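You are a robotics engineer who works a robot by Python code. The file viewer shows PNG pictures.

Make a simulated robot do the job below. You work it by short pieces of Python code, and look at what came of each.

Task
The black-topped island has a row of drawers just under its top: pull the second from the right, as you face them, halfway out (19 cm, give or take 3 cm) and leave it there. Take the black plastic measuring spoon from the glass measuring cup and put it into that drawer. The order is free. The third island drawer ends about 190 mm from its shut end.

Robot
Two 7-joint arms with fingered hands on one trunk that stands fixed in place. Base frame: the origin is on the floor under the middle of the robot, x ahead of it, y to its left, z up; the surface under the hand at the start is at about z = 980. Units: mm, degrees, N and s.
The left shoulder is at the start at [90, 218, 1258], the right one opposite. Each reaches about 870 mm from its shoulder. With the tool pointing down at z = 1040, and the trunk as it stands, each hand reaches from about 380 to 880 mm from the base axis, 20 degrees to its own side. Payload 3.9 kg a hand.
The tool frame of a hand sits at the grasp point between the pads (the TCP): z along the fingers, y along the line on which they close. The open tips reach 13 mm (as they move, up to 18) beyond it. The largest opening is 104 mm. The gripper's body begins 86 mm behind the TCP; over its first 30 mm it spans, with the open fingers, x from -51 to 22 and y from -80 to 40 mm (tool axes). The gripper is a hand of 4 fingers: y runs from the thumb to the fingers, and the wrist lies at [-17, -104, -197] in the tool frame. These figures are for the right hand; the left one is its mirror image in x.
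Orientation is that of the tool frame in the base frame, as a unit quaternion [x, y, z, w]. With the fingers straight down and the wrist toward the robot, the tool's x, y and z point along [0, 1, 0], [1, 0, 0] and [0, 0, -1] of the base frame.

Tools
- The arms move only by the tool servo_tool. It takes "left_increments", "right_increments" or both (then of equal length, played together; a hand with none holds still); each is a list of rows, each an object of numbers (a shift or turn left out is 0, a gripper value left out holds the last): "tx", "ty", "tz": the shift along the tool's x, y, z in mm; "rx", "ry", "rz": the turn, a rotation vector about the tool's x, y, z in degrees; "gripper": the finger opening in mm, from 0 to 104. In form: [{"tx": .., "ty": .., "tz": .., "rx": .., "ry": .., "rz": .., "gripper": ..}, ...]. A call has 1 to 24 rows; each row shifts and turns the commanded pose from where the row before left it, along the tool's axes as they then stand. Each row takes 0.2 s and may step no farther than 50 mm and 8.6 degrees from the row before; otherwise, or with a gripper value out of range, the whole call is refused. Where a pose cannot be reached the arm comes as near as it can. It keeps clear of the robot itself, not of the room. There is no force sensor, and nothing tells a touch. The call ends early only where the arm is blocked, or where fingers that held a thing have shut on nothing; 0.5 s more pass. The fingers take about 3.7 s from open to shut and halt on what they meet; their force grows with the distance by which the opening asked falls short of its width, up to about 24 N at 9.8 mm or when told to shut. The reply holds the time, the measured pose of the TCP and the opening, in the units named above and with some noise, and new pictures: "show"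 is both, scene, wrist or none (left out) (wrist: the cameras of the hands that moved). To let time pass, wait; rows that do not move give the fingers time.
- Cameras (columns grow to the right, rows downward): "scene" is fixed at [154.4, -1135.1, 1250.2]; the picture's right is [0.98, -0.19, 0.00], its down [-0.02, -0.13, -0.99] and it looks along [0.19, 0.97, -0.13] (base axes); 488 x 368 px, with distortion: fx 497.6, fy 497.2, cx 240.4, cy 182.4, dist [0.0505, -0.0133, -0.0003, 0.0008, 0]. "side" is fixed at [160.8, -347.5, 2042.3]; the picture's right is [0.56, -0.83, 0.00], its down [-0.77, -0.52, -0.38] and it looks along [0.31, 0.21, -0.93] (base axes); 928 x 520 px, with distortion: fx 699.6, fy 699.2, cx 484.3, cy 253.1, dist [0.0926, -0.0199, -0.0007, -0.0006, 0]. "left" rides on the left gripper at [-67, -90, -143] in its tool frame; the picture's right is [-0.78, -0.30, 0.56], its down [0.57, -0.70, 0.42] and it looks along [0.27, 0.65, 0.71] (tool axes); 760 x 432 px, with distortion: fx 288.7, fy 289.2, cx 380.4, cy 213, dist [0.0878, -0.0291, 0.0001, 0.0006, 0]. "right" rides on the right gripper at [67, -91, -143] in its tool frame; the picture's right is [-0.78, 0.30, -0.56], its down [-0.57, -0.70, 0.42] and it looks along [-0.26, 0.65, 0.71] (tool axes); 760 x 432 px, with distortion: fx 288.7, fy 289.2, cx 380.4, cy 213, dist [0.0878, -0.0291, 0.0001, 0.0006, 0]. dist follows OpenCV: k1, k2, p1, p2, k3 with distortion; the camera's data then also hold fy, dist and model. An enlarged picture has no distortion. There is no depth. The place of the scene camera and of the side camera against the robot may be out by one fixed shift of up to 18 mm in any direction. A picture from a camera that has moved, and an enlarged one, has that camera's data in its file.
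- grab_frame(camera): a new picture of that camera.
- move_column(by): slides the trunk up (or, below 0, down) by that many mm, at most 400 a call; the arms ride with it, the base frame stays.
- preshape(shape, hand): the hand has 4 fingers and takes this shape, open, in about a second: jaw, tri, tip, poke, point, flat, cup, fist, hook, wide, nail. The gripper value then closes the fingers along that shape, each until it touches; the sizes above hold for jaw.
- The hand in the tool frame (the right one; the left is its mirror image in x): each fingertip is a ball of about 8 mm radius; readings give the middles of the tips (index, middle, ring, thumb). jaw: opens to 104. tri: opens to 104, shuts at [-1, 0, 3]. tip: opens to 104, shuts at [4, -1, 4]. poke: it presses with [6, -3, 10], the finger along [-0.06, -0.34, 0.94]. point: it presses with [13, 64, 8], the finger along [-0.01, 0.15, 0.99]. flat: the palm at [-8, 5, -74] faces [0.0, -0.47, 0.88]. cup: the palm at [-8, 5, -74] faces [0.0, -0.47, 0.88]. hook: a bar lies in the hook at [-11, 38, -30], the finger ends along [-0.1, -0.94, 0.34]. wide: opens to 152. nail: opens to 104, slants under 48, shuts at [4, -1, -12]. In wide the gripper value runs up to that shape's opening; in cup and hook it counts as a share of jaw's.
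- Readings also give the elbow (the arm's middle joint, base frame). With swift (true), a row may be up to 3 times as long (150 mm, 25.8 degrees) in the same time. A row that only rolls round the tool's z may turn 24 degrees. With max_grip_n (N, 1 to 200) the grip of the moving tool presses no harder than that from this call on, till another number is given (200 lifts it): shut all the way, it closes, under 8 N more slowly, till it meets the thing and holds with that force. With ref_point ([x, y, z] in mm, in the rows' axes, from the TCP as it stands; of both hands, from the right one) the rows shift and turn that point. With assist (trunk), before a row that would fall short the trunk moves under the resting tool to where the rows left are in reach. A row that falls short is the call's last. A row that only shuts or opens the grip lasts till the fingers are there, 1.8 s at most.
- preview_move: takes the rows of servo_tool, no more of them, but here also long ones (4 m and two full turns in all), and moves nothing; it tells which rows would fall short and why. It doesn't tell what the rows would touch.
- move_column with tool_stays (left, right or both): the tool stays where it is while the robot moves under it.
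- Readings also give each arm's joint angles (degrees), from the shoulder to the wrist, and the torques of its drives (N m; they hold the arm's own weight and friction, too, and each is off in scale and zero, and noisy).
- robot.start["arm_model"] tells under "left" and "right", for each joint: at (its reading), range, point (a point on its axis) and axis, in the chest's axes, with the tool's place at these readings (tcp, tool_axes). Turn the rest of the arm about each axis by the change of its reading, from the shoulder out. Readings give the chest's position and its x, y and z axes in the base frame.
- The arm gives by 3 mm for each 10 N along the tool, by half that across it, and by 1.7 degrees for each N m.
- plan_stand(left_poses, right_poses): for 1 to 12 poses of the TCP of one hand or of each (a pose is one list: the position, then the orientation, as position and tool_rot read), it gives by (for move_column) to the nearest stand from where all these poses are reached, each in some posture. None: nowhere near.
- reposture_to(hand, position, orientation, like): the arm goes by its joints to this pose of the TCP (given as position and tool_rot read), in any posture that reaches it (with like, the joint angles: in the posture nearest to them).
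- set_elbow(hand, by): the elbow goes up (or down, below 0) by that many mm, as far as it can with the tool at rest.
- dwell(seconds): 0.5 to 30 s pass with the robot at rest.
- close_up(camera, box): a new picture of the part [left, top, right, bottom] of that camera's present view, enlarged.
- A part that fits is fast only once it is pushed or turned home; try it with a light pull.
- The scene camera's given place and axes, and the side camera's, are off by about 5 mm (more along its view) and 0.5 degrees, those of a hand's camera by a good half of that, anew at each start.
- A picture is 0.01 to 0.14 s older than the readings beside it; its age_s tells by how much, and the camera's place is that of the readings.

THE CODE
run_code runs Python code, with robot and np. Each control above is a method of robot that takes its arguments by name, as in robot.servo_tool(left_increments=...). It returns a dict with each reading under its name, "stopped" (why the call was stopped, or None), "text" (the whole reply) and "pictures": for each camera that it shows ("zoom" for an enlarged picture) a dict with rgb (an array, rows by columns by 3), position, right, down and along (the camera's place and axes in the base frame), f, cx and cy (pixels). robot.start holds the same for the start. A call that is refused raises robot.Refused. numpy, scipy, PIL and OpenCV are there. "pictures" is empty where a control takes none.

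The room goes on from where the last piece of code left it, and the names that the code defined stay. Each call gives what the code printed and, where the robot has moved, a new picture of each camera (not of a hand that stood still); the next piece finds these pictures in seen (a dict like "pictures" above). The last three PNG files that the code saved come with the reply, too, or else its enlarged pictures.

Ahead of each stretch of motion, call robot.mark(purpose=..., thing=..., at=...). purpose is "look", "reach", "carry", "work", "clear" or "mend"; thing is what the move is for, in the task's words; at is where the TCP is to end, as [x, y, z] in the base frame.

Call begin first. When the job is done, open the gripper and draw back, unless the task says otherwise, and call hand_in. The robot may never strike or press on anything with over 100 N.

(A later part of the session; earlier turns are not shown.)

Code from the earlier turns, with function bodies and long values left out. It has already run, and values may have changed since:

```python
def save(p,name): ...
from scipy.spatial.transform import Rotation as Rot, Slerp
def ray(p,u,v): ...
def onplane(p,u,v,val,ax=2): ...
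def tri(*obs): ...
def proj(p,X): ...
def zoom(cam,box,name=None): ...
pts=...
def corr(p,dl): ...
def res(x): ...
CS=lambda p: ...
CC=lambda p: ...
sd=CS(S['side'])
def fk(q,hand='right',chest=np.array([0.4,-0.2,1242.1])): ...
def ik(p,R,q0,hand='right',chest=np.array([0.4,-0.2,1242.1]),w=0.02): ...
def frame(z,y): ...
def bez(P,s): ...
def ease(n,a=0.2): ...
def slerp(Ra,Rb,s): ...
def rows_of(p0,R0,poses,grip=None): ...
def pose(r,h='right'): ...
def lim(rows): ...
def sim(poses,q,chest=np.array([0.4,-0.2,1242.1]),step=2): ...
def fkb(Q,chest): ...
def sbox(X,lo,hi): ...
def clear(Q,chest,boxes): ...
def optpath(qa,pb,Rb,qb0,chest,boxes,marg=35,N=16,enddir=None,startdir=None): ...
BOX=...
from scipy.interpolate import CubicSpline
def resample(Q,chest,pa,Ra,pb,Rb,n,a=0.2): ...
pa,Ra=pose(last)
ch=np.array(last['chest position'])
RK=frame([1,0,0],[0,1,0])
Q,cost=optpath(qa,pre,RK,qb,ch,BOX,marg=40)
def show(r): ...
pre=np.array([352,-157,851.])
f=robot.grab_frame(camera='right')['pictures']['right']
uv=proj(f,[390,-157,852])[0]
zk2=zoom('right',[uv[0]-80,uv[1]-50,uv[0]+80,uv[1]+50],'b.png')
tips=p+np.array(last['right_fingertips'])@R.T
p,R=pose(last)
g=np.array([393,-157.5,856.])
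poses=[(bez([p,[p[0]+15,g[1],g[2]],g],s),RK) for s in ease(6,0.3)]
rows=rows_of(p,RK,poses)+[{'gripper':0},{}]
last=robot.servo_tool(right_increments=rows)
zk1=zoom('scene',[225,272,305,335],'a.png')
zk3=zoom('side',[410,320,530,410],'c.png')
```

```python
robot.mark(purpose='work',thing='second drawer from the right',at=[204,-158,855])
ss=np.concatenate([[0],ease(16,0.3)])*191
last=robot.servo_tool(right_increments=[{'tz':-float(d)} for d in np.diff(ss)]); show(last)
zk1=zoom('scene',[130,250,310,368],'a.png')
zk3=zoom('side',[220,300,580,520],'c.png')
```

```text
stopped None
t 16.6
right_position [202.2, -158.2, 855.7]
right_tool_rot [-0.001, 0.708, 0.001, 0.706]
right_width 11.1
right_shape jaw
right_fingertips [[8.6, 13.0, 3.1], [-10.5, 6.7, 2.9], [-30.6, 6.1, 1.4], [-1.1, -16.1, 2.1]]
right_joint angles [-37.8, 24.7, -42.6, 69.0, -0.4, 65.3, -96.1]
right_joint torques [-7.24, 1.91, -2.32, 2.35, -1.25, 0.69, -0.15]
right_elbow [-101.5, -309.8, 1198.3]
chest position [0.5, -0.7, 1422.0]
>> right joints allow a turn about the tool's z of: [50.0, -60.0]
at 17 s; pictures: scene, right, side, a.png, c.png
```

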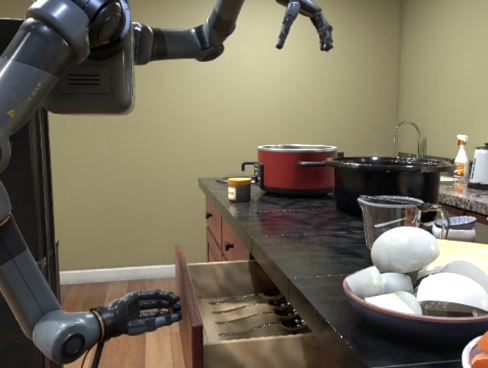

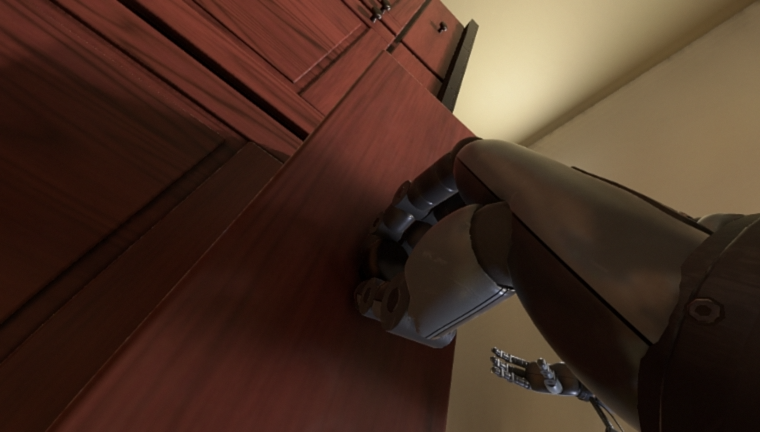

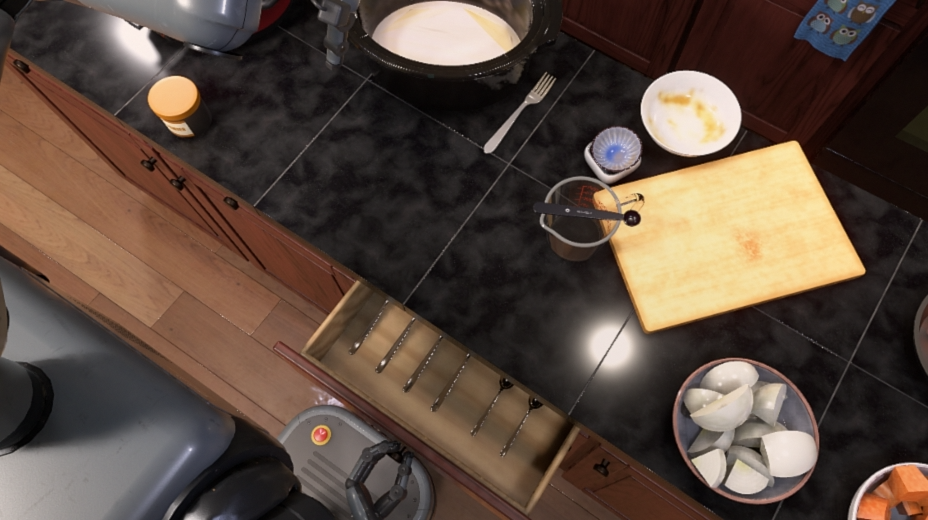

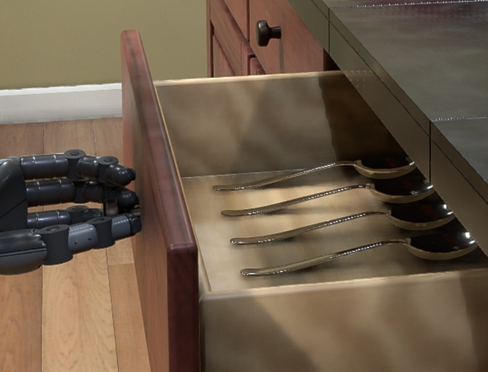

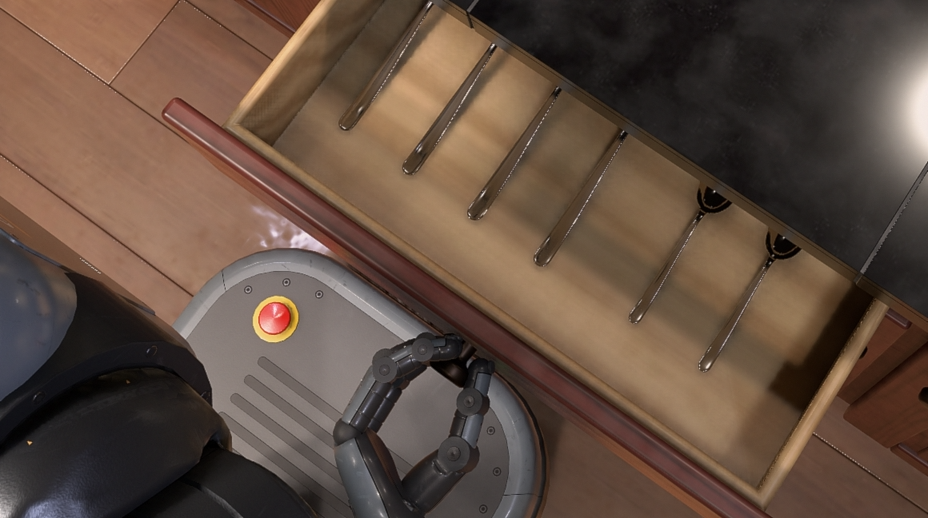

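```python
zd_c,zd_s=CC(zk1),CS(zk3)
for a,b in [((213,187),(343,129)),((221,212),(407,173)),((230,241),(473,218)),((241,272),(539,264))]:
    print('spoon end',tri((zd_c,*a),(zd_s,*b)))
print('front top far corner',tri((zd_c,130,31),(zd_s,171,106)))
print('box top far corner',tri((zd_c,155,81),(zd_s,226,126)))
print('box top near corner',tri((zd_c,201,297),(zd_s,763,508)))
print('knob',onplane(zd_s,452,370,852))
print('floor far edge',onplane(zd_c,190,176,45,1),onplane(zd_s,275,147,45,1),onplane(zd_s,380,5,45,1))
for uv in [(635,322),(704,371),(712,200),(783,245),(855,285),(760,480),(275,147),(380,5)]: print(uv,onplane(zd_s,*uv,800))
for uv in [(240,125),(328,10),(757,490),(875,305)]: print('wall top',uv,onplane(zd_s,*uv,892))
zsp=zoom('side',[515,165,665,265],'a.png')
f=robot.grab_frame(camera='left')['pictures']['left']
zl2=zoom('left',[580,115,730,245],'b.png')
```

```text
spoon end (array([291.1,  22.9, 801.8]), [0.2, 0.2])
spoon end (array([291.1, -37.4, 802.4]), [0.2, 0.2])
spoon end (array([291.2, -97.9, 801.9]), [0.8, 0.8])
spoon end (array([ 291.5, -157.9,  802.2]), [0.6, 0.6])
front top far corner (array([224.5,  91. , 930. ]), [0.2, 0.2])
box top far corner (array([241.1,  65.9, 888.8]), [3.5, 3.5])
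box top near corner (array([ 237.1, -381.2,  889.5]), [0.4, 0.4])
knob [ 195.  -158.2  852. ]
floor far edge [273.1  45.  805.2] [248.9  45.  837.2] [376.   45.  848.2]
(635, 322) [ 297.5 -239.2  800. ]
(704, 371) [ 297.  -299.4  800. ]
(712, 200) [ 402.7 -236.4  800. ]
(783, 245) [ 404.3 -297.9  800. ]
(855, 285) [ 409.3 -357.   800. ]
(760, 480) [ 257.6 -372.4  800. ]
(275, 147) [251.6  57.1 800. ]
(380, 5) [384.7  60.8 800. ]
wall top (240, 125) [243.4  57.3 892. ]
wall top (328, 10) [344.2  59.1 892. ]
wall top (757, 490) [ 244.4 -372.1  892. ]
wall top (875, 305) [ 387.2 -374.1  892. ]
at 17 s; pictures: a.png, b.png
```

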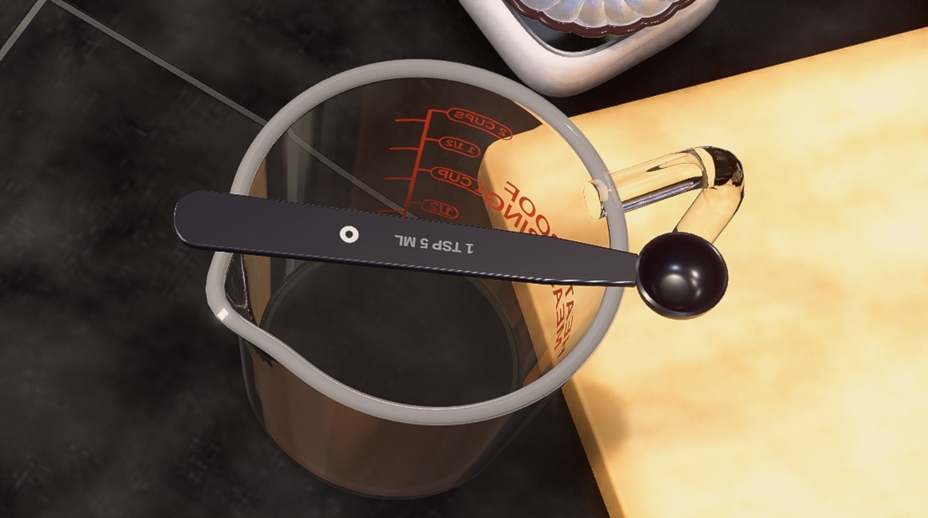

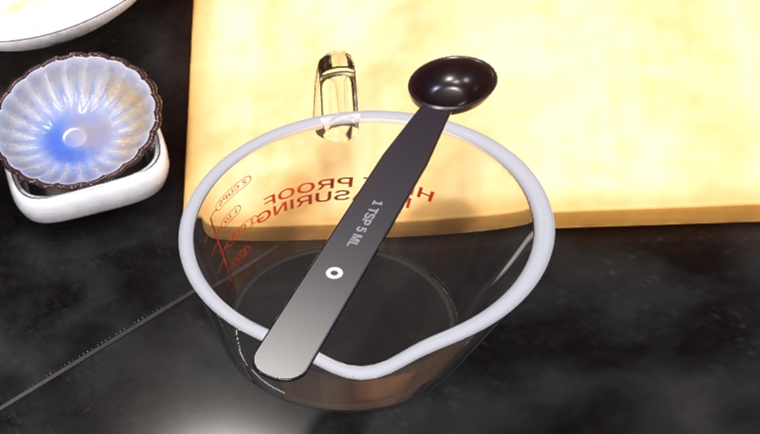

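```python
p,R=pose(last); off=np.array([3.0,1.5,-5.0])
outl=[]
for uv in [(494,368),(490,402),(478,458),(455,480),(420,518),(450,337),(422,333),(375,355),(333,430),(338,480)]:
    X=onplane(zd_s,*uv,855)-off; outl.append((R.T@(X-p))[1:]); 
for uv in [(466,437),(470,470),(472,515),(430,437),(425,470)]:
    X=onplane(sd,*uv,868)-off; outl.append((R.T@(X-np.array([395.2,-158.7,854.7])))[1:])
outl=np.array(outl); print(outl.T)
for t in (0,15,20,25,30):
    a=np.radians(t); y,z=outl[:,0],outl[:,1]-3.5
    print(t,'X',y*np.cos(a)-z*np.sin(a)); print('   Z',-y*np.sin(a)-z*np.cos(a))
print('dot',tri((zl2,334,273),pts['dot']['r']),tri((zl2,334,273),pts['dot']['r'],pts['dot']['l']))
s=CS(zsp)
for n,uv in dict(end=(174,217),dot=(349,234),e1=(450,219),e2=(446,274),bowl=(682,274),tip=(728,278),rimA=(425,75),rimB=(425,407),rimC=(247,190),rimD=(612,235)).items(): print(n,onplane(s,*uv,1080))
```

```text
[[ -24.9  -35.8  -50.5  -46.   -41.    12.3   29.9   47.7   41.1   18.6
   -79.3 -113.3 -153.1  -31.   -54. ]
 [   6.8  -12.7  -46.3  -66.   -98.     6.6   -2.   -31.7  -86.4 -109.6
  -117.2 -155.2 -207.6 -149.6 -194.9]]
0 X [ -24.9  -35.8  -50.5  -46.   -41.    12.3   29.9   47.7   41.1   18.6
  -79.3 -113.3 -153.1  -31.   -54. ]
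   Z [ -3.3  16.2  49.8  69.5 101.5  -3.1   5.5  35.2  89.9 113.1 120.7 158.7
 211.1 153.1 198.4]
15 X [-24.9 -30.4 -35.8 -26.4 -13.3  11.1  30.3  55.2  63.   47.2 -45.4 -68.4
 -93.2   9.7  -0.8]
   Z [  3.2  24.9  61.1  79.1 108.7  -6.2  -2.4  21.7  76.2 104.4 137.1 182.6
 243.6 155.9 205.7]
20 X [-24.6 -28.1 -30.4 -19.4  -3.8  10.5  30.   56.9  69.4  56.2 -33.3 -52.2
 -71.6  23.2  17.1]
   Z [  5.4  27.5  64.   81.1 109.4  -7.1  -5.   16.8  70.4  99.9 140.5 187.9
 250.8 154.4 204.9]
25 X [-24.  -25.6 -24.7 -12.3   5.7   9.9  29.4  58.1  75.2  64.6 -20.9 -35.6
 -49.5  36.6  34.9]
   Z [  7.5  29.8  66.4  82.5 109.3  -8.   -7.6  11.8  64.1  94.6 142.9 191.7
 256.1 151.8 202.7]
30 X [-23.2 -22.9 -18.8  -5.1  15.3   9.1  28.7  58.9  80.5  72.7  -8.4 -18.8
 -27.   49.7  52.4]
   Z [  9.6  31.9  68.3  83.2 108.4  -8.8 -10.2   6.7  57.3  88.6 144.1 194.1
 259.4 148.1 198.9]
dot (array([ 620.1, -192.2, 1081.6]), [1.2, 1.2]) (array([ 620.1, -192.1, 1081.3]), [1.0, 1.3, 0.3])
end [ 596.5 -147.9 1080. ]
dot [ 620.7 -193.1 1080. ]
e1 [ 641.5 -215.  1080. ]
e2 [ 625.6 -223.2 1080. ]
bowl [ 664.3 -279.9 1080. ]
tip [ 670.7 -291.6 1080. ]
rimA [ 678.2 -184.3 1080. ]
rimB [ 586.1 -239.9 1080. ]
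rimC [ 616.  -160.9 1080. ]
rimD [ 663.7 -256.8 1080. ]
at 17 s; pictures: none, as the robot has not moved
```

```python
robot.mark(purpose='clear',thing='knob of the second drawer from the right',at=[202,-158,856])
last=robot.preshape(shape='tri',hand='right'); show(last)
pa,Ra=pose(last); ch=np.array(last['chest position']); qa=np.array(last['right_joint angles'])
BOX2=BOX+[([214,-410,775],[234,92,936]),([230,-383,790],[400,67,896])]
u=np.array([0.457,-0.889,0]); RS=frame([0,0,-1],[0.889,0.457,0]); G=np.array([631.9,-217.2,1082.8]); preS=G+[0,0,32]
pm=np.array([172,-162,895.]); qm,e=ik(pm,Ra,qa,chest=ch)
qb,e=ik(preS+[-15,0,25],RS,np.array([0,50,10,110,60,-70,0.]),chest=ch); print(qb,e)
Q,cost=optpath(qm,preS+[-15,0,25],RS,qb,ch,BOX2,marg=40)
c,t,R=clear(Q,ch,BOX2); print(cost)
for i in range(0,17,1): print(Q[i],t[i],np.round(R[i][:,2]*100),c[i].min(0)[[0,2,3,4,5]])
```

```text
stopped None
t 17.5
right_position [199.4, -155.4, 854.8]
right_tool_rot [-0.001, 0.708, 0.001, 0.706]
right_width 94.5
right_shape tri
right_fingertips [[11.4, 54.4, 4.1], [-10.8, 58.2, 5.3], [-29.7, -7.1, -52.0], [-1.4, -56.7, 2.3]]
right_joint angles [-38.0, 24.5, -42.7, 68.8, -0.5, 65.5, -96.3]
right_joint torques [-4.49, 3.14, 0.55, 3.02, -0.24, 0.93, -0.17]
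right_elbow [-105.2, -307.2, 1198.4]
chest position [0.5, -0.4, 1420.7]
[ 24.   37.8 -17.3 105.5  43.4 -75.5   5.1] 0.0052707267628792544
1292.3450044227131
[-46.6  29.4 -41.2  80.4  -2.5  63.4 -96.6] [ 172. -162.  895.] [100.   0.  -0.] [197.2 382.9 120.9  39.6  29.2]
[-50.9  34.5 -41.4  88.9  -1.4  62.2 -94.1] [ 163.6 -165.3  926.5] [100.   2.  -3.] [206.5 387.8 142.9  39.3  38.5]
[-54.3  38.9 -41.2  97.1   0.2  60.  -91.5] [ 165.8 -167.5  956.4] [100.   2.  -6.] [204.5 383.6 138.9  43.3  38.5]
[-56.2  42.6 -40.2 104.8   2.2  56.2 -87.8] [ 182.  -169.2  981.6] [100.   2. -10.] [188.4 365.6 134.9  56.   36.7]
[-56.4  45.5 -38.4 111.8   4.6  50.4 -81.8] [ 210.  -170.7  999.9] [ 99.   3. -16.] [161.8 334.2 134.5  70.7  39.7]
[-55.6  47.4 -35.9 118.2   7.1  42.9 -74.3] [ 244.2 -172.5 1014.5] [ 97.   4. -24.] [130.4 295.2 136.4  86.   50.8]
[-53.6  48.6 -32.8 123.7   9.7  34.  -66. ] [ 281.6 -174.5 1027.3] [ 94.   5. -34.] [ 97.8 252.1 135.9 110.4  72.1]
[-50.3  49.2 -29.6 128.3  12.5  24.  -57.1] [ 320.3 -176.8 1039.7] [ 90.   6. -44.] [ 68.3 207.1 128.3 135.8  70. ]
[-45.6  49.4 -26.3 131.8  15.5  13.  -48. ] [ 359.  -179.7 1052.5] [ 84.   7. -53.] [ 49.2 162.5 117.9 150.7  80.3]
[-39.5  49.3 -23.4 134.1  18.7   1.4 -38.8] [ 396.7 -183.  1066. ] [ 78.   7. -63.] [ 50.9 120.1 120.1 164.7 108.3]
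[-32.   48.9 -20.9 135.1  22.2 -10.6 -29.9] [ 432.9 -186.8 1080.2] [ 70.   6. -71.] [ 65.2  82.5 131.5 183.1 143.4]
[-23.6  48.2 -18.9 134.6  26.  -22.7 -21.6] [ 467.4 -191.1 1094.7] [ 61.   5. -79.] [ 81.   55.4 144.6 206.  184.9]
[-14.3  47.3 -17.6 132.6  30.1 -34.5 -13.9] [ 500.2 -195.7 1108.8] [ 51.   4. -86.] [ 97.5  40.3 156.7 212.9 229.9]
[ -4.6  46.2 -17.  128.9  34.3 -45.8  -7.1] [ 531.5 -200.7 1121.2] [ 40.   2. -92.] [113.6  38.9 169.5 221.1 239.6]
[  5.4  44.8 -17.3 123.2  38.4 -56.4  -1.4] [ 560.9 -206.  1130. ] [ 27.   1. -96.] [127.7  43.4 189.2 233.8 221.2]
[ 15.2  43.1 -18.2 115.5  42.2 -65.8   3.4] [ 589.2 -211.6 1136.2] [ 14.   0. -99.] [140.3  38.1 191.9 249.6 217.1]
[ 24.6  41.2 -19.7 105.9  45.5 -73.3   7.2] [ 616.9 -217.2 1139.8] [   0.    0. -100.] [148.8  41.8 188.  266.7 226.8]
at 18 s; pictures: scene, right, side
```

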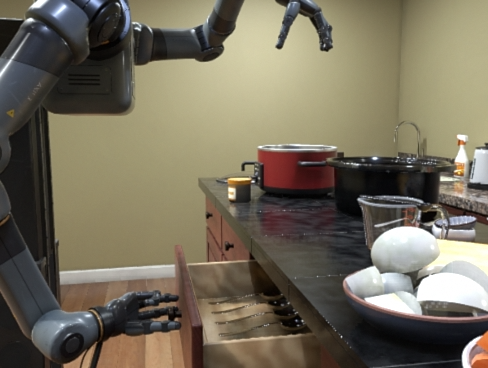

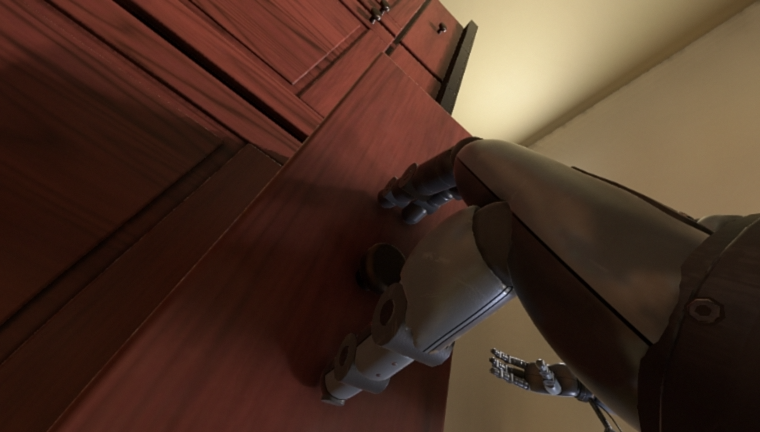

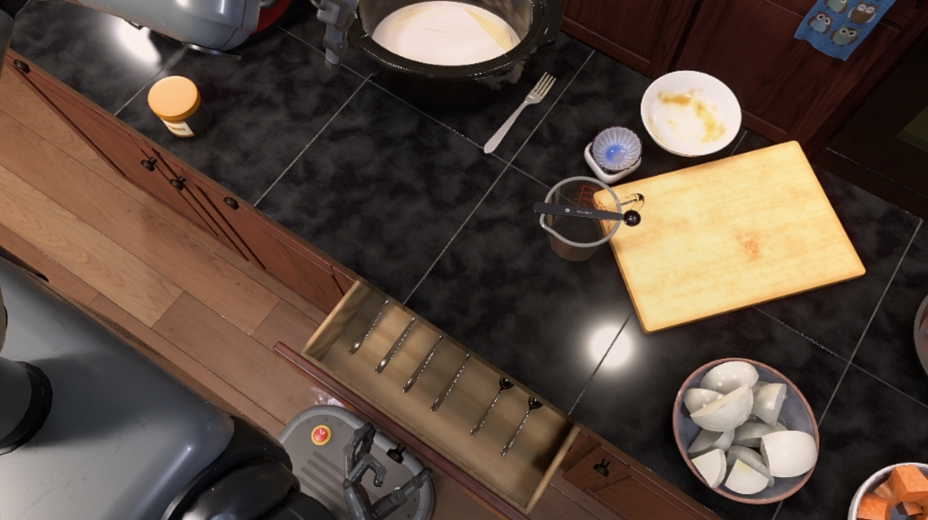

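```python
pc=np.array([201.5,-157,855.5])
q1,_=ik(np.array([183,-158,868.]),RK,qa,chest=ch)
qe,_=ik(preS,RS,Q[-1],chest=ch)
QQ=np.vstack([qa,q1,Q,qe])
poses=resample(QQ,ch,pc,RK,preS,RS,24,0.17)
rows=rows_of(pc,RK,poses,[None]*5+[32]+[None]*18); print(lim(rows))
print(np.array([p for p,_ in poses]).T)
pv=robot.preview_move(right_increments=rows)['text']; print(pv)
if pv.startswith('every row'):
    robot.mark(purpose='reach',thing='black plastic measuring spoon',at=[float(v) for v in G])
    last=robot.servo_tool(right_increments=rows); show(last)
    zc=zoom('scene',[350,150,450,225],'a.png')
    f=robot.grab_frame(camera='right')['pictures']['right']; uv=proj(f,G)[0]; print(uv)
    zr=zoom('right',[uv[0]-130,uv[1]-90,uv[0]+130,uv[1]+70],'b.png')
    zl=zoom('left',[580,115,730,245],'c.png')
```

```text
(np.float64(37.35926558432325), np.float64(6.464040377349139))
[[ 194.5  183.8  174.2  165.3  170.9  196.4  229.7  264.3  299.3  333.6
   366.8  398.4  428.1  456.   482.1  506.6  529.5  550.9  571.   590.3
   607.8  623.5  631.   631.9]
 [-157.1 -158.4 -162.  -165.5 -168.2 -170.  -171.7 -173.5 -175.5 -177.7
  -180.2 -183.1 -186.2 -189.5 -193.  -196.6 -200.3 -204.1 -207.9 -211.8
  -215.7 -217.9 -217.7 -217.2]
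 [ 858.4  871.1  895.   928.9  965.3  992.1 1008.9 1021.7 1033.2 1044.2
  1055.3 1066.7 1078.3 1089.9 1101.1 1111.5 1120.6 1127.4 1132.6 1136.5
  1139.8 1137.1 1122.4 1114.8]]
every row is in reach
right fingertips at the last pose, as now bent (base frame): [[677.0, -179.0, 1112.0], [689.0, -199.0, 1111.0], [638.0, -246.0, 1169.0], [576.0, -244.0, 1114.0]]
stopped None
t 25.1
right_position [631.2, -215.8, 1112.6]
right_tool_rot [0.523, 0.852, -0.003, -0.002]
right_width 32.7
right_shape tri
right_fingertips [[8.8, 24.0, 3.6], [-11.4, 24.7, 4.3], [-29.7, -6.9, -54.5], [-0.4, -24.8, 2.2]]
right_joint angles [25.2, 36.8, -20.0, 99.9, 42.8, -71.4, 3.9]
right_joint torques [14.81, 6.9, 7.22, 5.62, -0.61, 0.61, -0.21]
right_elbow [224.3, -374.7, 1220.2]
chest position [0.8, -0.6, 1421.1]
>> right joints allow a turn about the tool's z of: [170.0, -110.0]
[357.2 284.8]
at 25 s; pictures: scene, right, side, a.png, b.png, c.png
```

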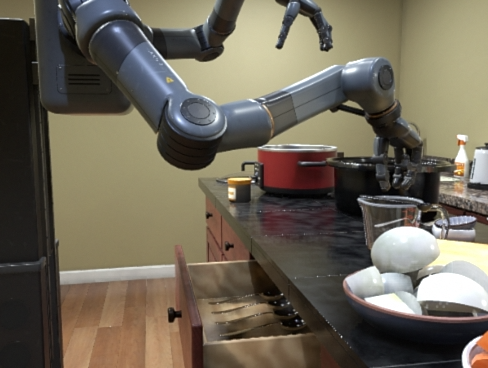

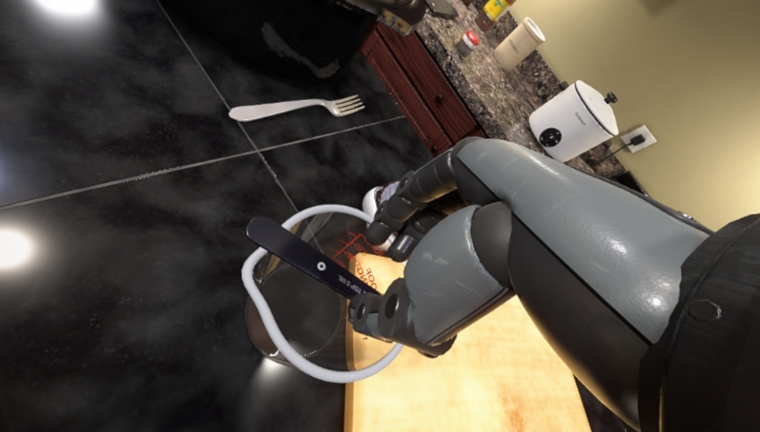

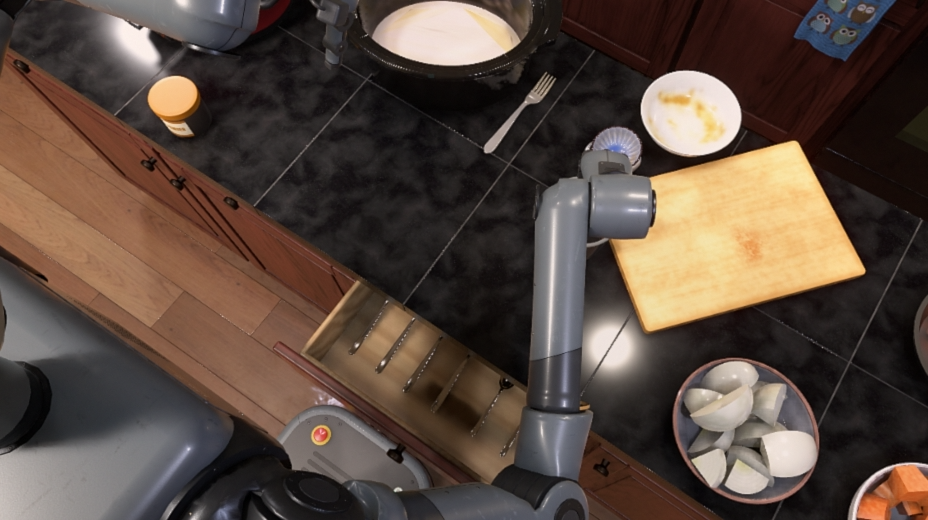

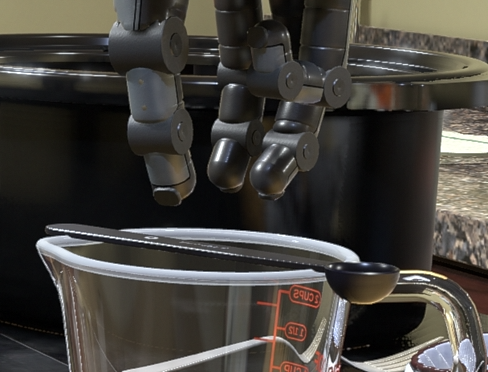

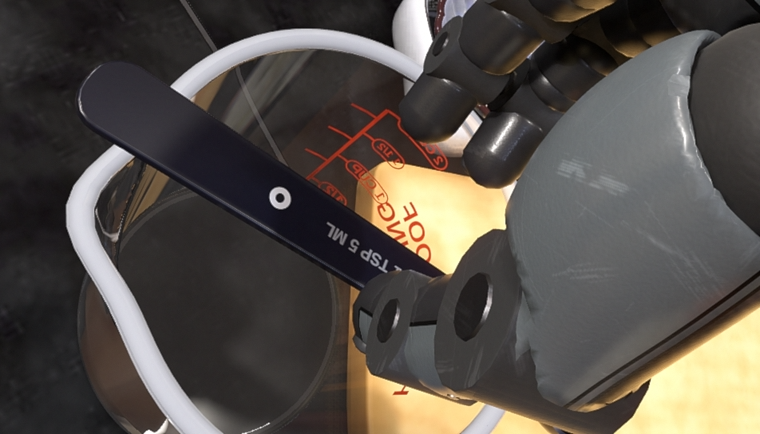

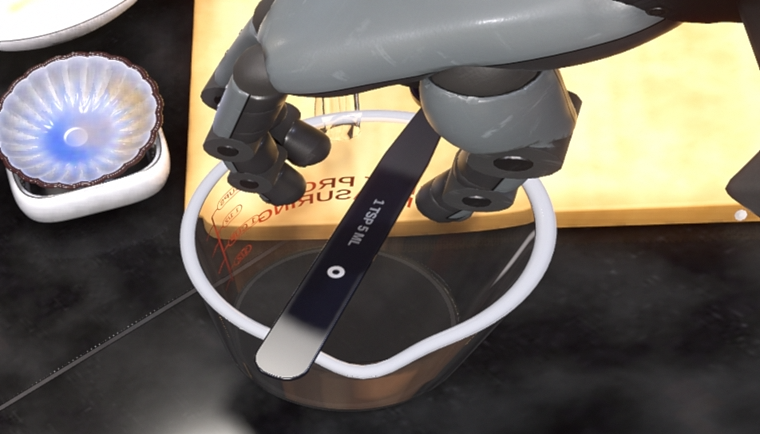

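```python
p,R=pose(last); tips=p+np.array(last['right_fingertips'])@R.T; print(tips)
c=CC(zc)
obs={'index':[(c,228,166),(zl,285,186),(zr,431,112)],'middle':[(c,270,177),(zl,311,146),(zr,495,156)],'thumb':[(c,171,178),(zl,438,201)],'dot':[(c,150,237),(zl,336,272),(zr,280,198)],'end':[(c,52,226),(zl,277,377),(zr,84,85)]}
for n,o in obs.items(): print(n,tri(*o),tri(*o[:2]))
for cam in (c,zl,zr): print(proj(cam,tips[[0,1,3]]).ravel(), proj(cam,[620.4,-192.6,1081]))
# shift each camera so that it sees the fingertips where the readings put them
def align(cam,uvs,Xs):
    d=[]
    for (u,v),X in zip(uvs,Xs):
        o,dd=ray(cam,u,v); d.append((np.eye(3)-np.outer(dd,dd))@(X-o))
    q=dict(cam); q['position']=np.array(cam['position'])+np.mean(d,0); print('shift',np.mean(d,0),np.std(d,0)); return q
ca=align(c,[(228,166),(270,177),(171,178)],tips[[0,1,3]]); la=align(zl,[(285,186),(311,146),(438,201)],tips[[0,1,3]]); ra=align(zr,[(431,112),(495,156)],tips[[0,1]])
D,e=tri((ca,150,237),(la,336,272),(ra,280,198)); E,e2=tri((ca,52,226),(la,277,377),(ra,84,85))
print(D,e,R.T@(D-p),E,e2,R.T@(E-p))
for uv in [(362,190),(409,200),(331,235),(377,255)]: print(R.T@(onplane(la,*uv,D[2])-p))
zt=zoom('scene',[355,186,415,216],'a.png')
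```

```text
[[ 648.6 -197.1 1108.8]
 [ 658.4 -214.8 1108.1]
 [ 638.8 -245.2 1167.1]
 [ 609.3 -227.4 1110.6]]
index (array([ 650.6, -195.1, 1108.7]), [1.9, 1.6, 1.6]) (array([ 651.2, -193.9, 1109.3]), [1.4, 1.4])
middle (array([ 660.2, -213.4, 1107. ]), [0.8, 1.3, 0.9]) (array([ 660.4, -212.5, 1107.1]), [0.8, 0.8])
thumb (array([ 613.3, -221.1, 1109.3]), [0.5, 0.5]) (array([ 613.3, -221.1, 1109.3]), [0.5, 0.5])
dot (array([ 619.7, -191.7, 1080.1]), [1.0, 1.6, 1.7]) (array([ 620.4, -190.3, 1080.5]), [0.5, 0.5])
end (array([ 595.6, -147. , 1078.6]), [1.7, 1.1, 1.9]) (array([ 596.6, -146.1, 1079.1]), [0.8, 0.8])
[222.6 169.8 266.1 176.4 167.6 177.6] [[151.4 237.2]]
[296.8 182.3 320.  142.2 465.3 194.4] [[341.  266.9]]
[432.5 115.8 494.8 159.4 398.3 318.1] [[286.6 191.1]]
shift [-1.4  0.7 -0.4] [0.3 0.1 0.8]
shift [-2.1 -4.3  1. ] [1.1 1.6 0.4]
shift [-0.3 -0.8 -0.2] [0.1 0.1 0.1]
[ 617.5 -194.1 1081.2] [0.3, 0.4, 0.2] [25.5 -2.2 31.4] [ 593.5 -149.7 1079.8] [0.6, 0.5, 1.0] [76.  -3.4 32.9]
[-13.5   5.2  31.4]
[-13.6 -10.2  31.5]
[ 9.7  6.2 31.4]
[ 13.3 -10.7  31.5]
at 25 s; pictures: a.png
```

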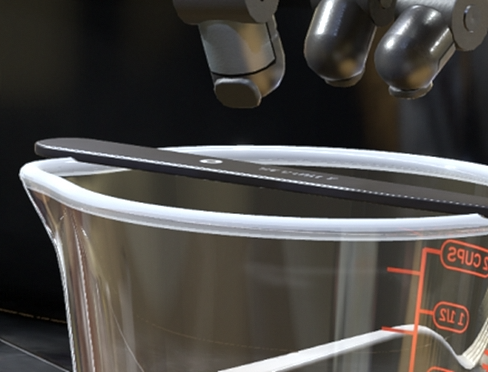

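```python
d=np.diff(np.concatenate([[0],ease(5,0.35)]))
rows=[{'ty':float(-2.2*k),'tz':float(30.2*k),'rx':float(-2*k)} for k in d]+[{'gripper':0},{}]
last=robot.servo_tool(right_increments=rows,max_grip_n=5); show(last)
zc=zoom('scene',[350,170,440,235],'a.png')
zr=zoom('right',[220,170,480,340],'b.png')
zl=zoom('left',[580,115,730,245],'c.png')
```

```text
stopped None
t 28.3
right_position [627.2, -217.1, 1084.1]
right_tool_rot [0.523, 0.852, 0.016, 0.009]
right_width 12.3
right_shape tri
right_fingertips [[8.1, 12.7, 3.9], [-11.2, 10.2, 4.3], [-30.1, -7.0, -59.1], [0.3, -15.8, 3.7]]
right_joint angles [21.3, 36.0, -20.2, 99.5, 41.0, -65.4, 2.3]
right_joint torques [14.4, 6.61, 6.82, 5.86, -0.62, 0.56, -0.18]
right_elbow [203.2, -375.8, 1211.3]
chest position [0.5, -0.8, 1421.1]
>> right joints allow a turn about the tool's z of: [170.0, -110.0]
at 28 s; pictures: scene, right, side, a.png, b.png, c.png
```

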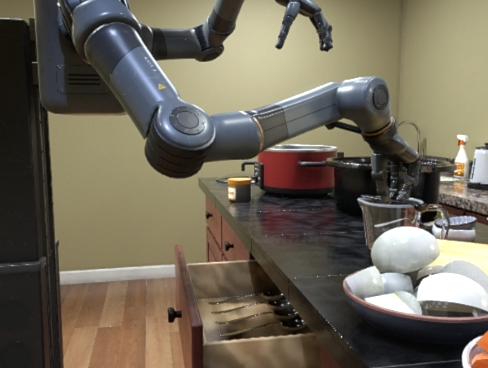

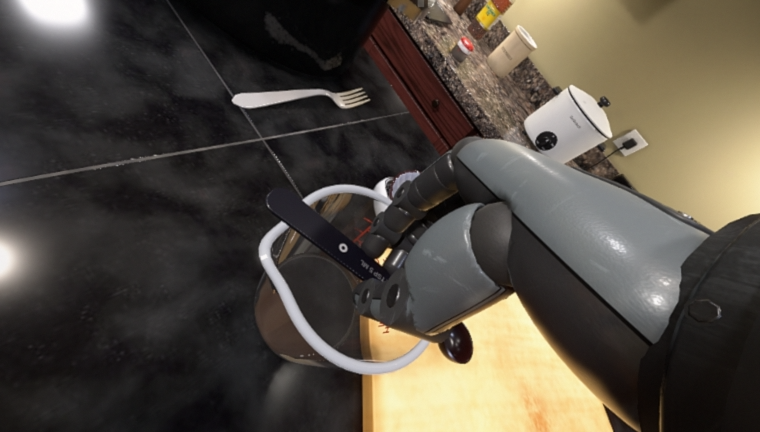

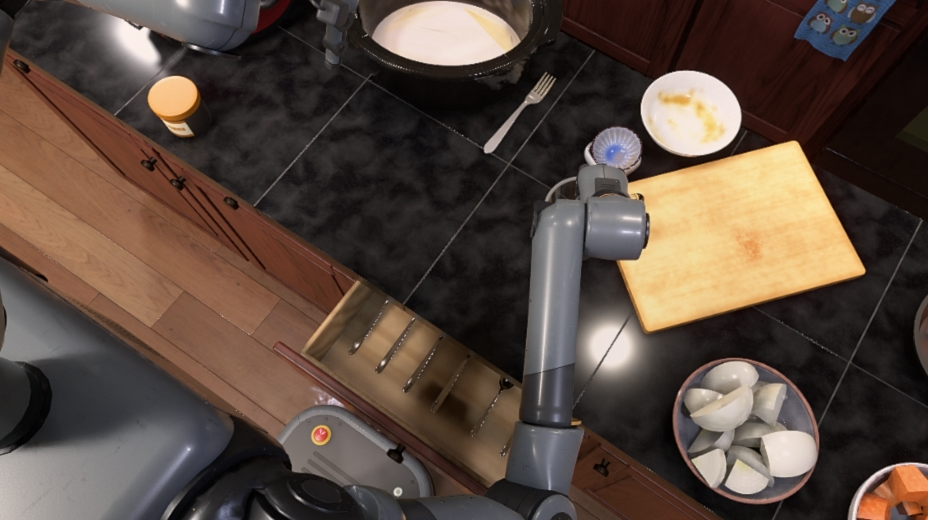

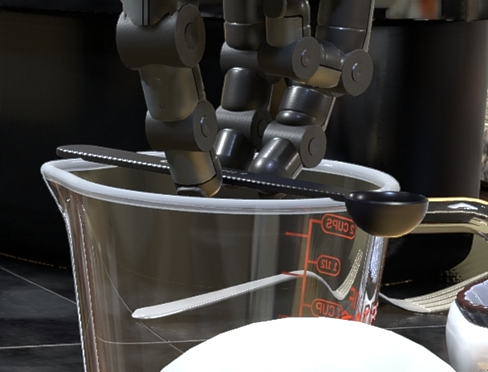

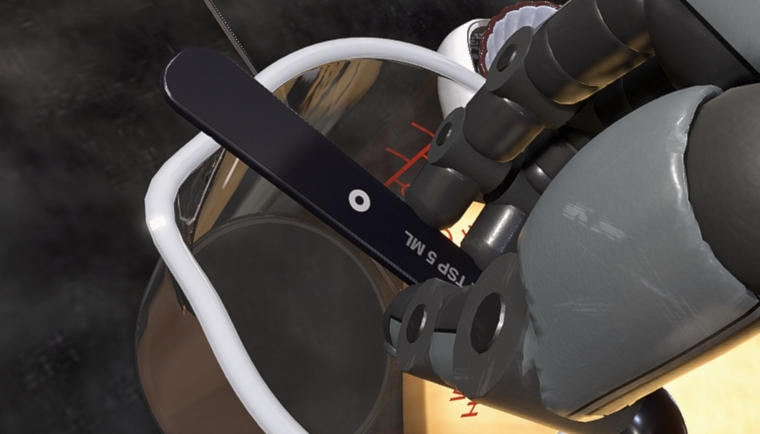

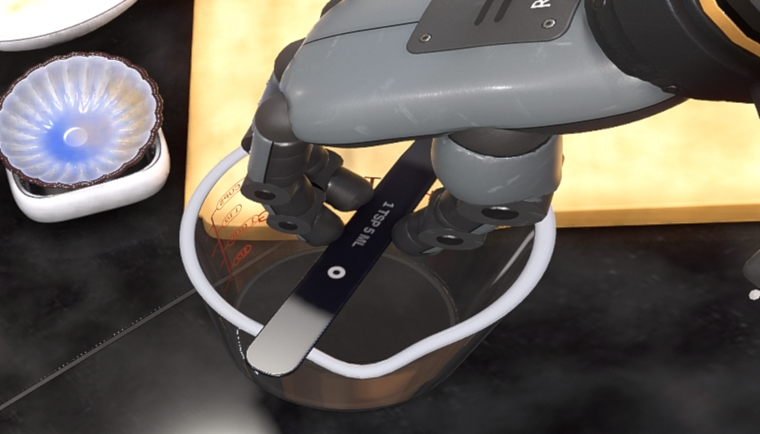

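```python
robot.mark(purpose='carry',thing='black plastic measuring spoon',at=[277,-198,817])
p,R=pose(last)
poses=[(p+np.array([0,0,36.])*s,R) for s in ease(6,0.3)]
last=robot.servo_tool(right_increments=rows_of(p,R,poses)); show(last)
zc=zoom('scene',[350,160,440,225],'a.png')
zr=zoom('right',[220,170,520,380],'b.png')
zl=zoom('left',[580,115,730,245],'c.png')
```

```text
stopped None
t 29.9
right_position [628.6, -217.0, 1121.2]
right_tool_rot [0.523, 0.852, 0.017, 0.008]
right_width 12.1
right_shape tri
right_fingertips [[8.1, 12.7, 3.9], [-11.2, 10.2, 4.3], [-30.1, -6.6, -62.5], [0.3, -15.8, 3.7]]
right_joint angles [23.2, 37.4, -18.6, 102.6, 42.7, -69.8, 3.9]
right_joint torques [15.25, 7.09, 7.15, 5.66, -0.56, 0.52, -0.2]
right_elbow [211.7, -382.0, 1221.3]
chest position [0.6, -0.9, 1421.1]
>> right joints allow a turn about the tool's z of: [180.0, -120.0]
at 30 s; pictures: scene, right, side, a.png, b.png, c.png
```

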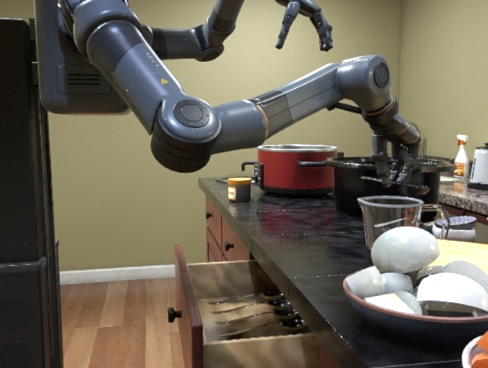

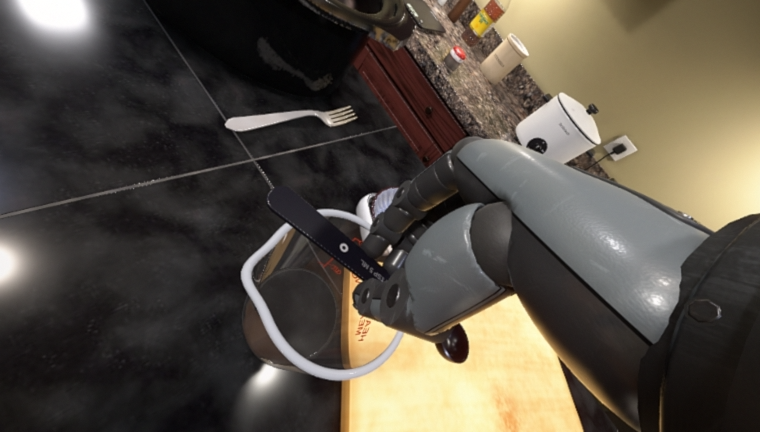

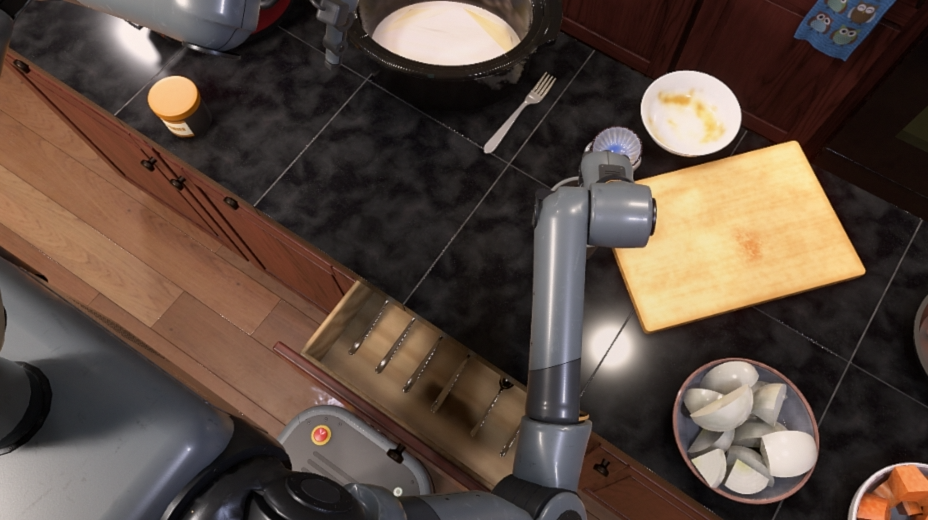

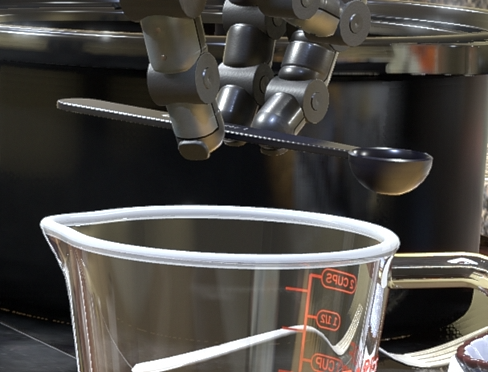

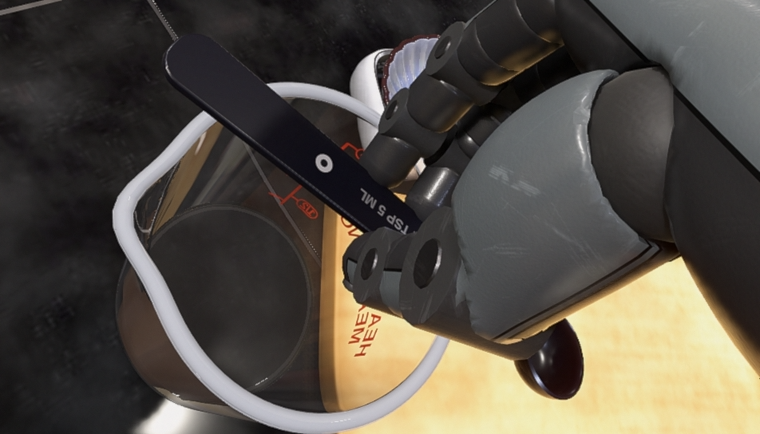

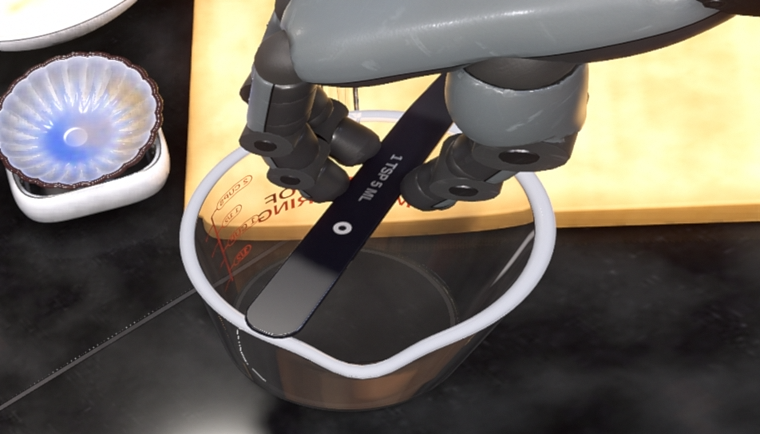

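```python
pa,Ra=pose(last); ch=np.array(last['chest position']); qa=np.array(last['right_joint angles'])
c=CC(zc); c['position']=c['position']+[-1.4,0.7,-0.4]; l=dict(zl); l['position']=l['position']+np.array([-2.1,-4.3,1.0])
E,e=tri((c,62,101),(zr,173,42),(l,266,335)); D,e2=tri((zr,323.5,163),(l,342,228)); B,e3=tri((c,390,154),(zr,556,358))
Et,Dt,Bt=[Ra.T@(X-pa) for X in (E,D,B)]; print(Et,e,Dt,e2,Bt,e3)
yaw=np.arctan2(Et[1]-Bt[1],Et[0]-Bt[0]); print(np.degrees(yaw))
t=np.radians(24); RP=frame([-np.sin(t),0,-np.cos(t)],[np.cos(t),0,-np.sin(t)])@Rot.from_rotvec([0,0,-yaw]).as_matrix()
HP=np.array([[8,13,4,10],[0,-16,3,10],[10,38,-32,11],[-12,38,-32,11],[0,-38,-48,14],[10,30,-85,13],[-38,30,-85,13],[-35,20,-45,14],[-12,-10,-105,36],[-15,-50,-135,36],[67,-91,-143,28],[*Et,9],[*Bt,15]],float)
BOX3=BOX+[([214,-410,775],[234,92,936]),([230,-383,790],[243,67,896])]
preP=np.array([284,-199,852.])
qb,e=ik(preP,RP,np.array([-20,50,-40,110,0,-40,0.]),chest=ch); print(qb,e)
Q,cost=optpath(qa,preP,RP,qb,ch,BOX3,marg=32,N=18)
cl,tt,RR=clear(Q,ch,BOX3); print(cost)
for i in range(0,19): print(Q[i],tt[i],np.round(RR[i][:,2]*100),np.round(RR[i][:,0]*100),cl[i].min(0)[[0,2,3,5,6]])
```

```text
[77.7  3.4  1.7] [1.3, 1.9, 1.5] [27.7 -0.8 -0.5] [0.6, 0.6] [-70.9  -8.9   6. ] [0.3, 0.3]
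4.730083163316223
[-25.5  28.9 -33.1 113.2   4.7 -63.7  30.3] 0.004500608140579221
880.3285531489471
[ 23.2  37.4 -18.6 102.6  42.7 -69.8   3.9] [ 628.8 -217.8 1120.4] [   3.    2. -100.] [-45.  89.   0.] [120.8  13.8 174.5 213.2 253.7]
[ 20.3  36.9 -18.4 109.5  36.8 -74.6   6.8] [ 604.7 -215.  1131.3] [   4.   -4. -100.] [-44.  90.  -6.] [136.3  29.3 171.2 205.7 246.8]
[ 16.9  36.1 -18.5 115.4  31.5 -78.5   9.9] [ 579.5 -212.2 1134.4] [   4.   -9. -100.] [-41.  91.  -9.] [138.4  32.4 167.  197.8 239.5]
[ 13.2  35.  -19.2 120.5  26.4 -81.5  12.5] [ 553.8 -209.6 1132. ] [  3. -12. -99.] [-38.  92. -12.] [134.   31.9 162.7 191.  233.4]
[  9.3  33.8 -20.3 124.7  21.4 -83.8  14.7] [ 528.3 -207.2 1125.2] [  2. -14. -99.] [-34.  93. -14.] [125.6  31.2 156.9 186.5 229.3]
[  5.2  32.6 -21.8 127.9  16.2 -85.2  16.5] [ 503.5 -205.2 1114.2] [  0. -16. -99.] [-31.  94. -15.] [113.5  40.2 136.3 185.2 228.2]
[  0.9  31.3 -23.7 130.4  10.9 -86.   18.1] [ 479.1 -203.4 1101. ] [ -1. -18. -98.] [-28.  95. -17.] [ 99.2  51.2 116.4 187.8 230.8]
[ -3.5  30.1 -25.8 132.3   5.7 -86.2  19.5] [ 455.  -201.9 1086.4] [ -3. -19. -98.] [-25.  95. -18.] [ 83.7  60.7  97.6 194.8 237.4]
[ -7.9  29.  -27.9 133.7   0.6 -85.9  20.9] [ 431.  -200.5 1071.2] [ -5. -20. -98.] [-22.  96. -19.] [ 67.7  78.1  80.9 206.  226.6]
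[-12.5  28.1 -30.1 134.6  -4.3 -85.   22.3] [ 407.1 -199.4 1055.8] [ -8. -21. -97.] [-19.  96. -20.] [ 51.5 100.   67.4 182.2 199.6]
[-17.   27.5 -32.1 135.2  -8.8 -83.7  23.8] [ 383.4 -198.4 1040.4] [-10. -22. -97.] [-17.  97. -20.] [ 36.5 123.2  58.2 155.3 172.9]
[-21.6  27.3 -33.7 135.5 -12.4 -81.7  25.3] [ 360.  -197.6 1025.2] [-12. -22. -97.] [-15.  97. -20.] [ 31.3 144.1  47.9 128.8 146.8]
[-26.   27.6 -34.9 135.6 -14.9 -78.9  27. ] [ 337.8 -196.8 1009.7] [-14. -21. -97.] [-13.  97. -19.] [ 31.  163.4  36.1 103.2 121.6]
[-30.   28.3 -35.4 135.1 -16.2 -75.4  28.7] [ 318.5 -196.2  993.6] [-15. -19. -97.] [-12.  98. -17.] [ 33.4 181.4  31.7  79.3  98.5]
[-32.8  28.9 -35.5 133.8 -16.2 -71.6  30.3] [ 303.5 -195.7  975.3] [-17. -16. -97.] [-11.  98. -14.] [ 30.4 195.3  34.6  56.3  76.8]
[-33.8  29.2 -34.9 130.8 -14.4 -67.8  31.5] [ 295.7 -195.7  952.3] [-19. -13. -97.] [-10.  99. -11.] [ 30.8 201.7  45.5  38.5  56.8]
[-33.   29.2 -34.1 126.5 -10.8 -64.6  31.9] [ 293.4 -196.2  924.8] [-23.  -9. -97.] [-10.  99.  -7.] [ 31.3 201.7  63.1  33.2  35.2]
[-30.3  28.8 -33.2 120.8  -4.8 -62.9  31.2] [ 291.7 -197.3  891.6] [-29.  -5. -96.] [ -9. 100.  -2.] [ 20.7 199.1  87.7  23.5  22.6]
[-25.9  27.9 -32.5 113.2   4.4 -63.9  29.3] [ 284.  -199.   852.1] [-41.  -0. -91.] [ -8. 100.   3.] [ 20.3 206.9 108.3  20.9  15.2]
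at 30 s; pictures: none, as the robot has not moved
```

```python
yaw=np.radians(5.5)
def Rplace(td,yd=0):
    t=np.radians(td)
    return Rot.from_rotvec([0,0,np.radians(yd)]).as_matrix()@frame([-np.sin(t),0,-np.cos(t)],[np.cos(t),0,-np.sin(t)])@Rot.from_rotvec([0,0,-yaw]).as_matrix()
from scipy.spatial.transform import RotationSpline
def spline_path(keys,n,a=0.2):
    P=np.array([k[0] for k in keys],float); L=np.concatenate([[0],np.cumsum(np.linalg.norm(np.diff(P,axis=0),axis=1))]); L/=L[-1]
    cs=CubicSpline(L,P,bc_type='natural'); rs=RotationSpline(L,Rot.from_matrix([k[1] for k in keys]))
    return [(cs(s),rs(min(s,1.0)).as_matrix()) for s in ease(n,a)]
keys=[(pa,Ra),([560,-213,1126],Rplace(3,25)),([440,-206,1075],Rplace(12,11)),([335,-201,1005],Rplace(16,3)),([296,-199,930],Rplace(16,0.5)),([286,-199,856],Rplace(21,0))]
poses=spline_path(keys,24,0.25); rows=rows_of(pa,Ra,poses); print(lim(rows))
q=qa; Qs=[]
for p_,R_ in poses: q,e=ik(p_,R_,q,chest=ch); Qs.append(q)
cl,tt,RR=clear(np.array(Qs),ch,BOX3)
for i in range(24): print(Qs[i],poses[i][0],cl[i].min(0)[[0,2,3,5,6]])
print(robot.preview_move(right_increments=rows)['text'])
```

```text
(np.float64(26.52036506158993), np.float64(4.000036624832328))
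[ 22.9  37.6 -18.5 103.5  42.8 -70.6   4.3] [ 624.4 -216.8 1121.8] [122.3  15.3 175.1 213.1 253.7]
[ 22.1  38.1 -18.3 105.2  43.2 -71.7   4.4] [ 615.9 -216.3 1123.1] [123.6  16.6 176.5 212.8 253.5]
[ 20.8  38.9 -18.  107.7  43.8 -73.3   4.6] [ 603.1 -215.5 1124.8] [125.5  18.5 178.8 212.6 253.7]
[ 19.2  39.9 -17.7 110.9  44.6 -75.2   4.8] [ 586.1 -214.5 1126.4] [127.3  20.3 181.8 212.7 254.2]
[ 17.   40.9 -17.3 114.7  45.  -77.4   5.6] [ 565.2 -213.3 1126.4] [127.5  20.5 184.9 212.6 254.8]
[ 14.   41.6 -17.3 118.8  44.1 -79.6   7.9] [ 540.8 -211.8 1122.6] [123.8  16.8 187.2 211.8 254.7]
[ 10.8  41.8 -17.7 122.6  41.8 -81.4  11.4] [ 517.  -210.4 1114.9] [116.1  15.4 188.2 210.6 254.1]
[  7.2  41.7 -18.6 125.9  38.4 -82.8  15.6] [ 493.6 -209.  1104.4] [105.6  32.8 175.9 210.1 253.9]
[  3.5  41.3 -19.7 128.8  34.5 -84.   19.9] [ 470.5 -207.7 1092.1] [ 93.4  44.1 161.1 211.2 255.2]
[ -0.3  40.9 -21.1 131.3  30.6 -84.8  23.8] [ 447.4 -206.4 1079.1] [ 80.6  58.6 147.  214.9 250. ]
[ -4.2  40.7 -22.4 133.5  26.9 -85.1  27. ] [ 424.1 -205.2 1066.4] [ 68.1  79.  134.3 207.6 227.3]
[ -8.2  40.6 -23.7 135.4  23.6 -84.8  29.3] [ 401.1 -204.1 1054. ] [ 55.7  97.5 123.6 182.4 203.3]
[-12.4  40.6 -25.1 136.9  20.4 -83.6  31. ] [ 378.9 -203.1 1040.9] [ 42.7 114.  115.1 157.  179.1]
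[-16.6  40.7 -26.5 137.8  17.  -81.5  32.2] [ 358.1 -202.1 1026.4] [ 33.6 131.9 107.3 131.9 154.9]
[-20.6  40.7 -28.2 137.8  13.3 -78.4  33.1] [ 339.4 -201.2 1009.7] [ 30.8 150.1  94.7 106.8 130.4]
[-24.4  40.4 -29.9 136.6   9.3 -74.4  34.1] [ 323.3 -200.4  990.1] [ 23.5 166.9  85.4  81.9 104.3]
[-27.3  39.8 -31.5 134.3   5.5 -70.   35. ] [ 310.2 -199.7  967.9] [ 16.4 180.8  80.6  58.7  78.4]
[-29.   38.8 -32.9 131.    2.7 -66.   35.8] [ 300.2 -199.2  943.9] [ 24.5 191.1  81.6  41.   54.2]
[-29.1  37.7 -34.  126.9   1.5 -63.2  36.2] [ 293.4 -198.9  919.1] [ 21.7 197.1  88.1  33.3  32.3]
[-28.2  36.7 -34.8 123.1   1.9 -61.7  36.2] [ 289.9 -198.9  898.1] [ 21.1 199.3  97.   25.7  21.1]
[-27.   35.9 -35.5 119.9   2.6 -60.8  36. ] [ 288.  -198.9  881.3] [ 21.4 201.2 105.7  20.1  19. ]
[-26.   35.2 -35.9 117.3   3.2 -60.2  35.8] [ 286.9 -198.9  868.6] [ 21.4 203.3 112.7  19.9  17.9]
[-25.4  34.7 -36.2 115.6   3.5 -59.7  35.7] [ 286.3 -199.   860.2] [ 21.3 205.1 114.7  19.9  17.3]
[-25.   34.5 -36.4 114.8   3.7 -59.5  35.7] [ 286. -199.  856.] [ 21.3 206.2 115.7  19.9  16.9]
every row is in reach
right fingertips at the last pose, as now bent (base frame): [[296.0, -193.0, 848.0], [296.0, -212.0, 848.0], [306.0, -232.0, 916.0], [270.0, -204.0, 859.0]]
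at 30 s; pictures: scene, side
```

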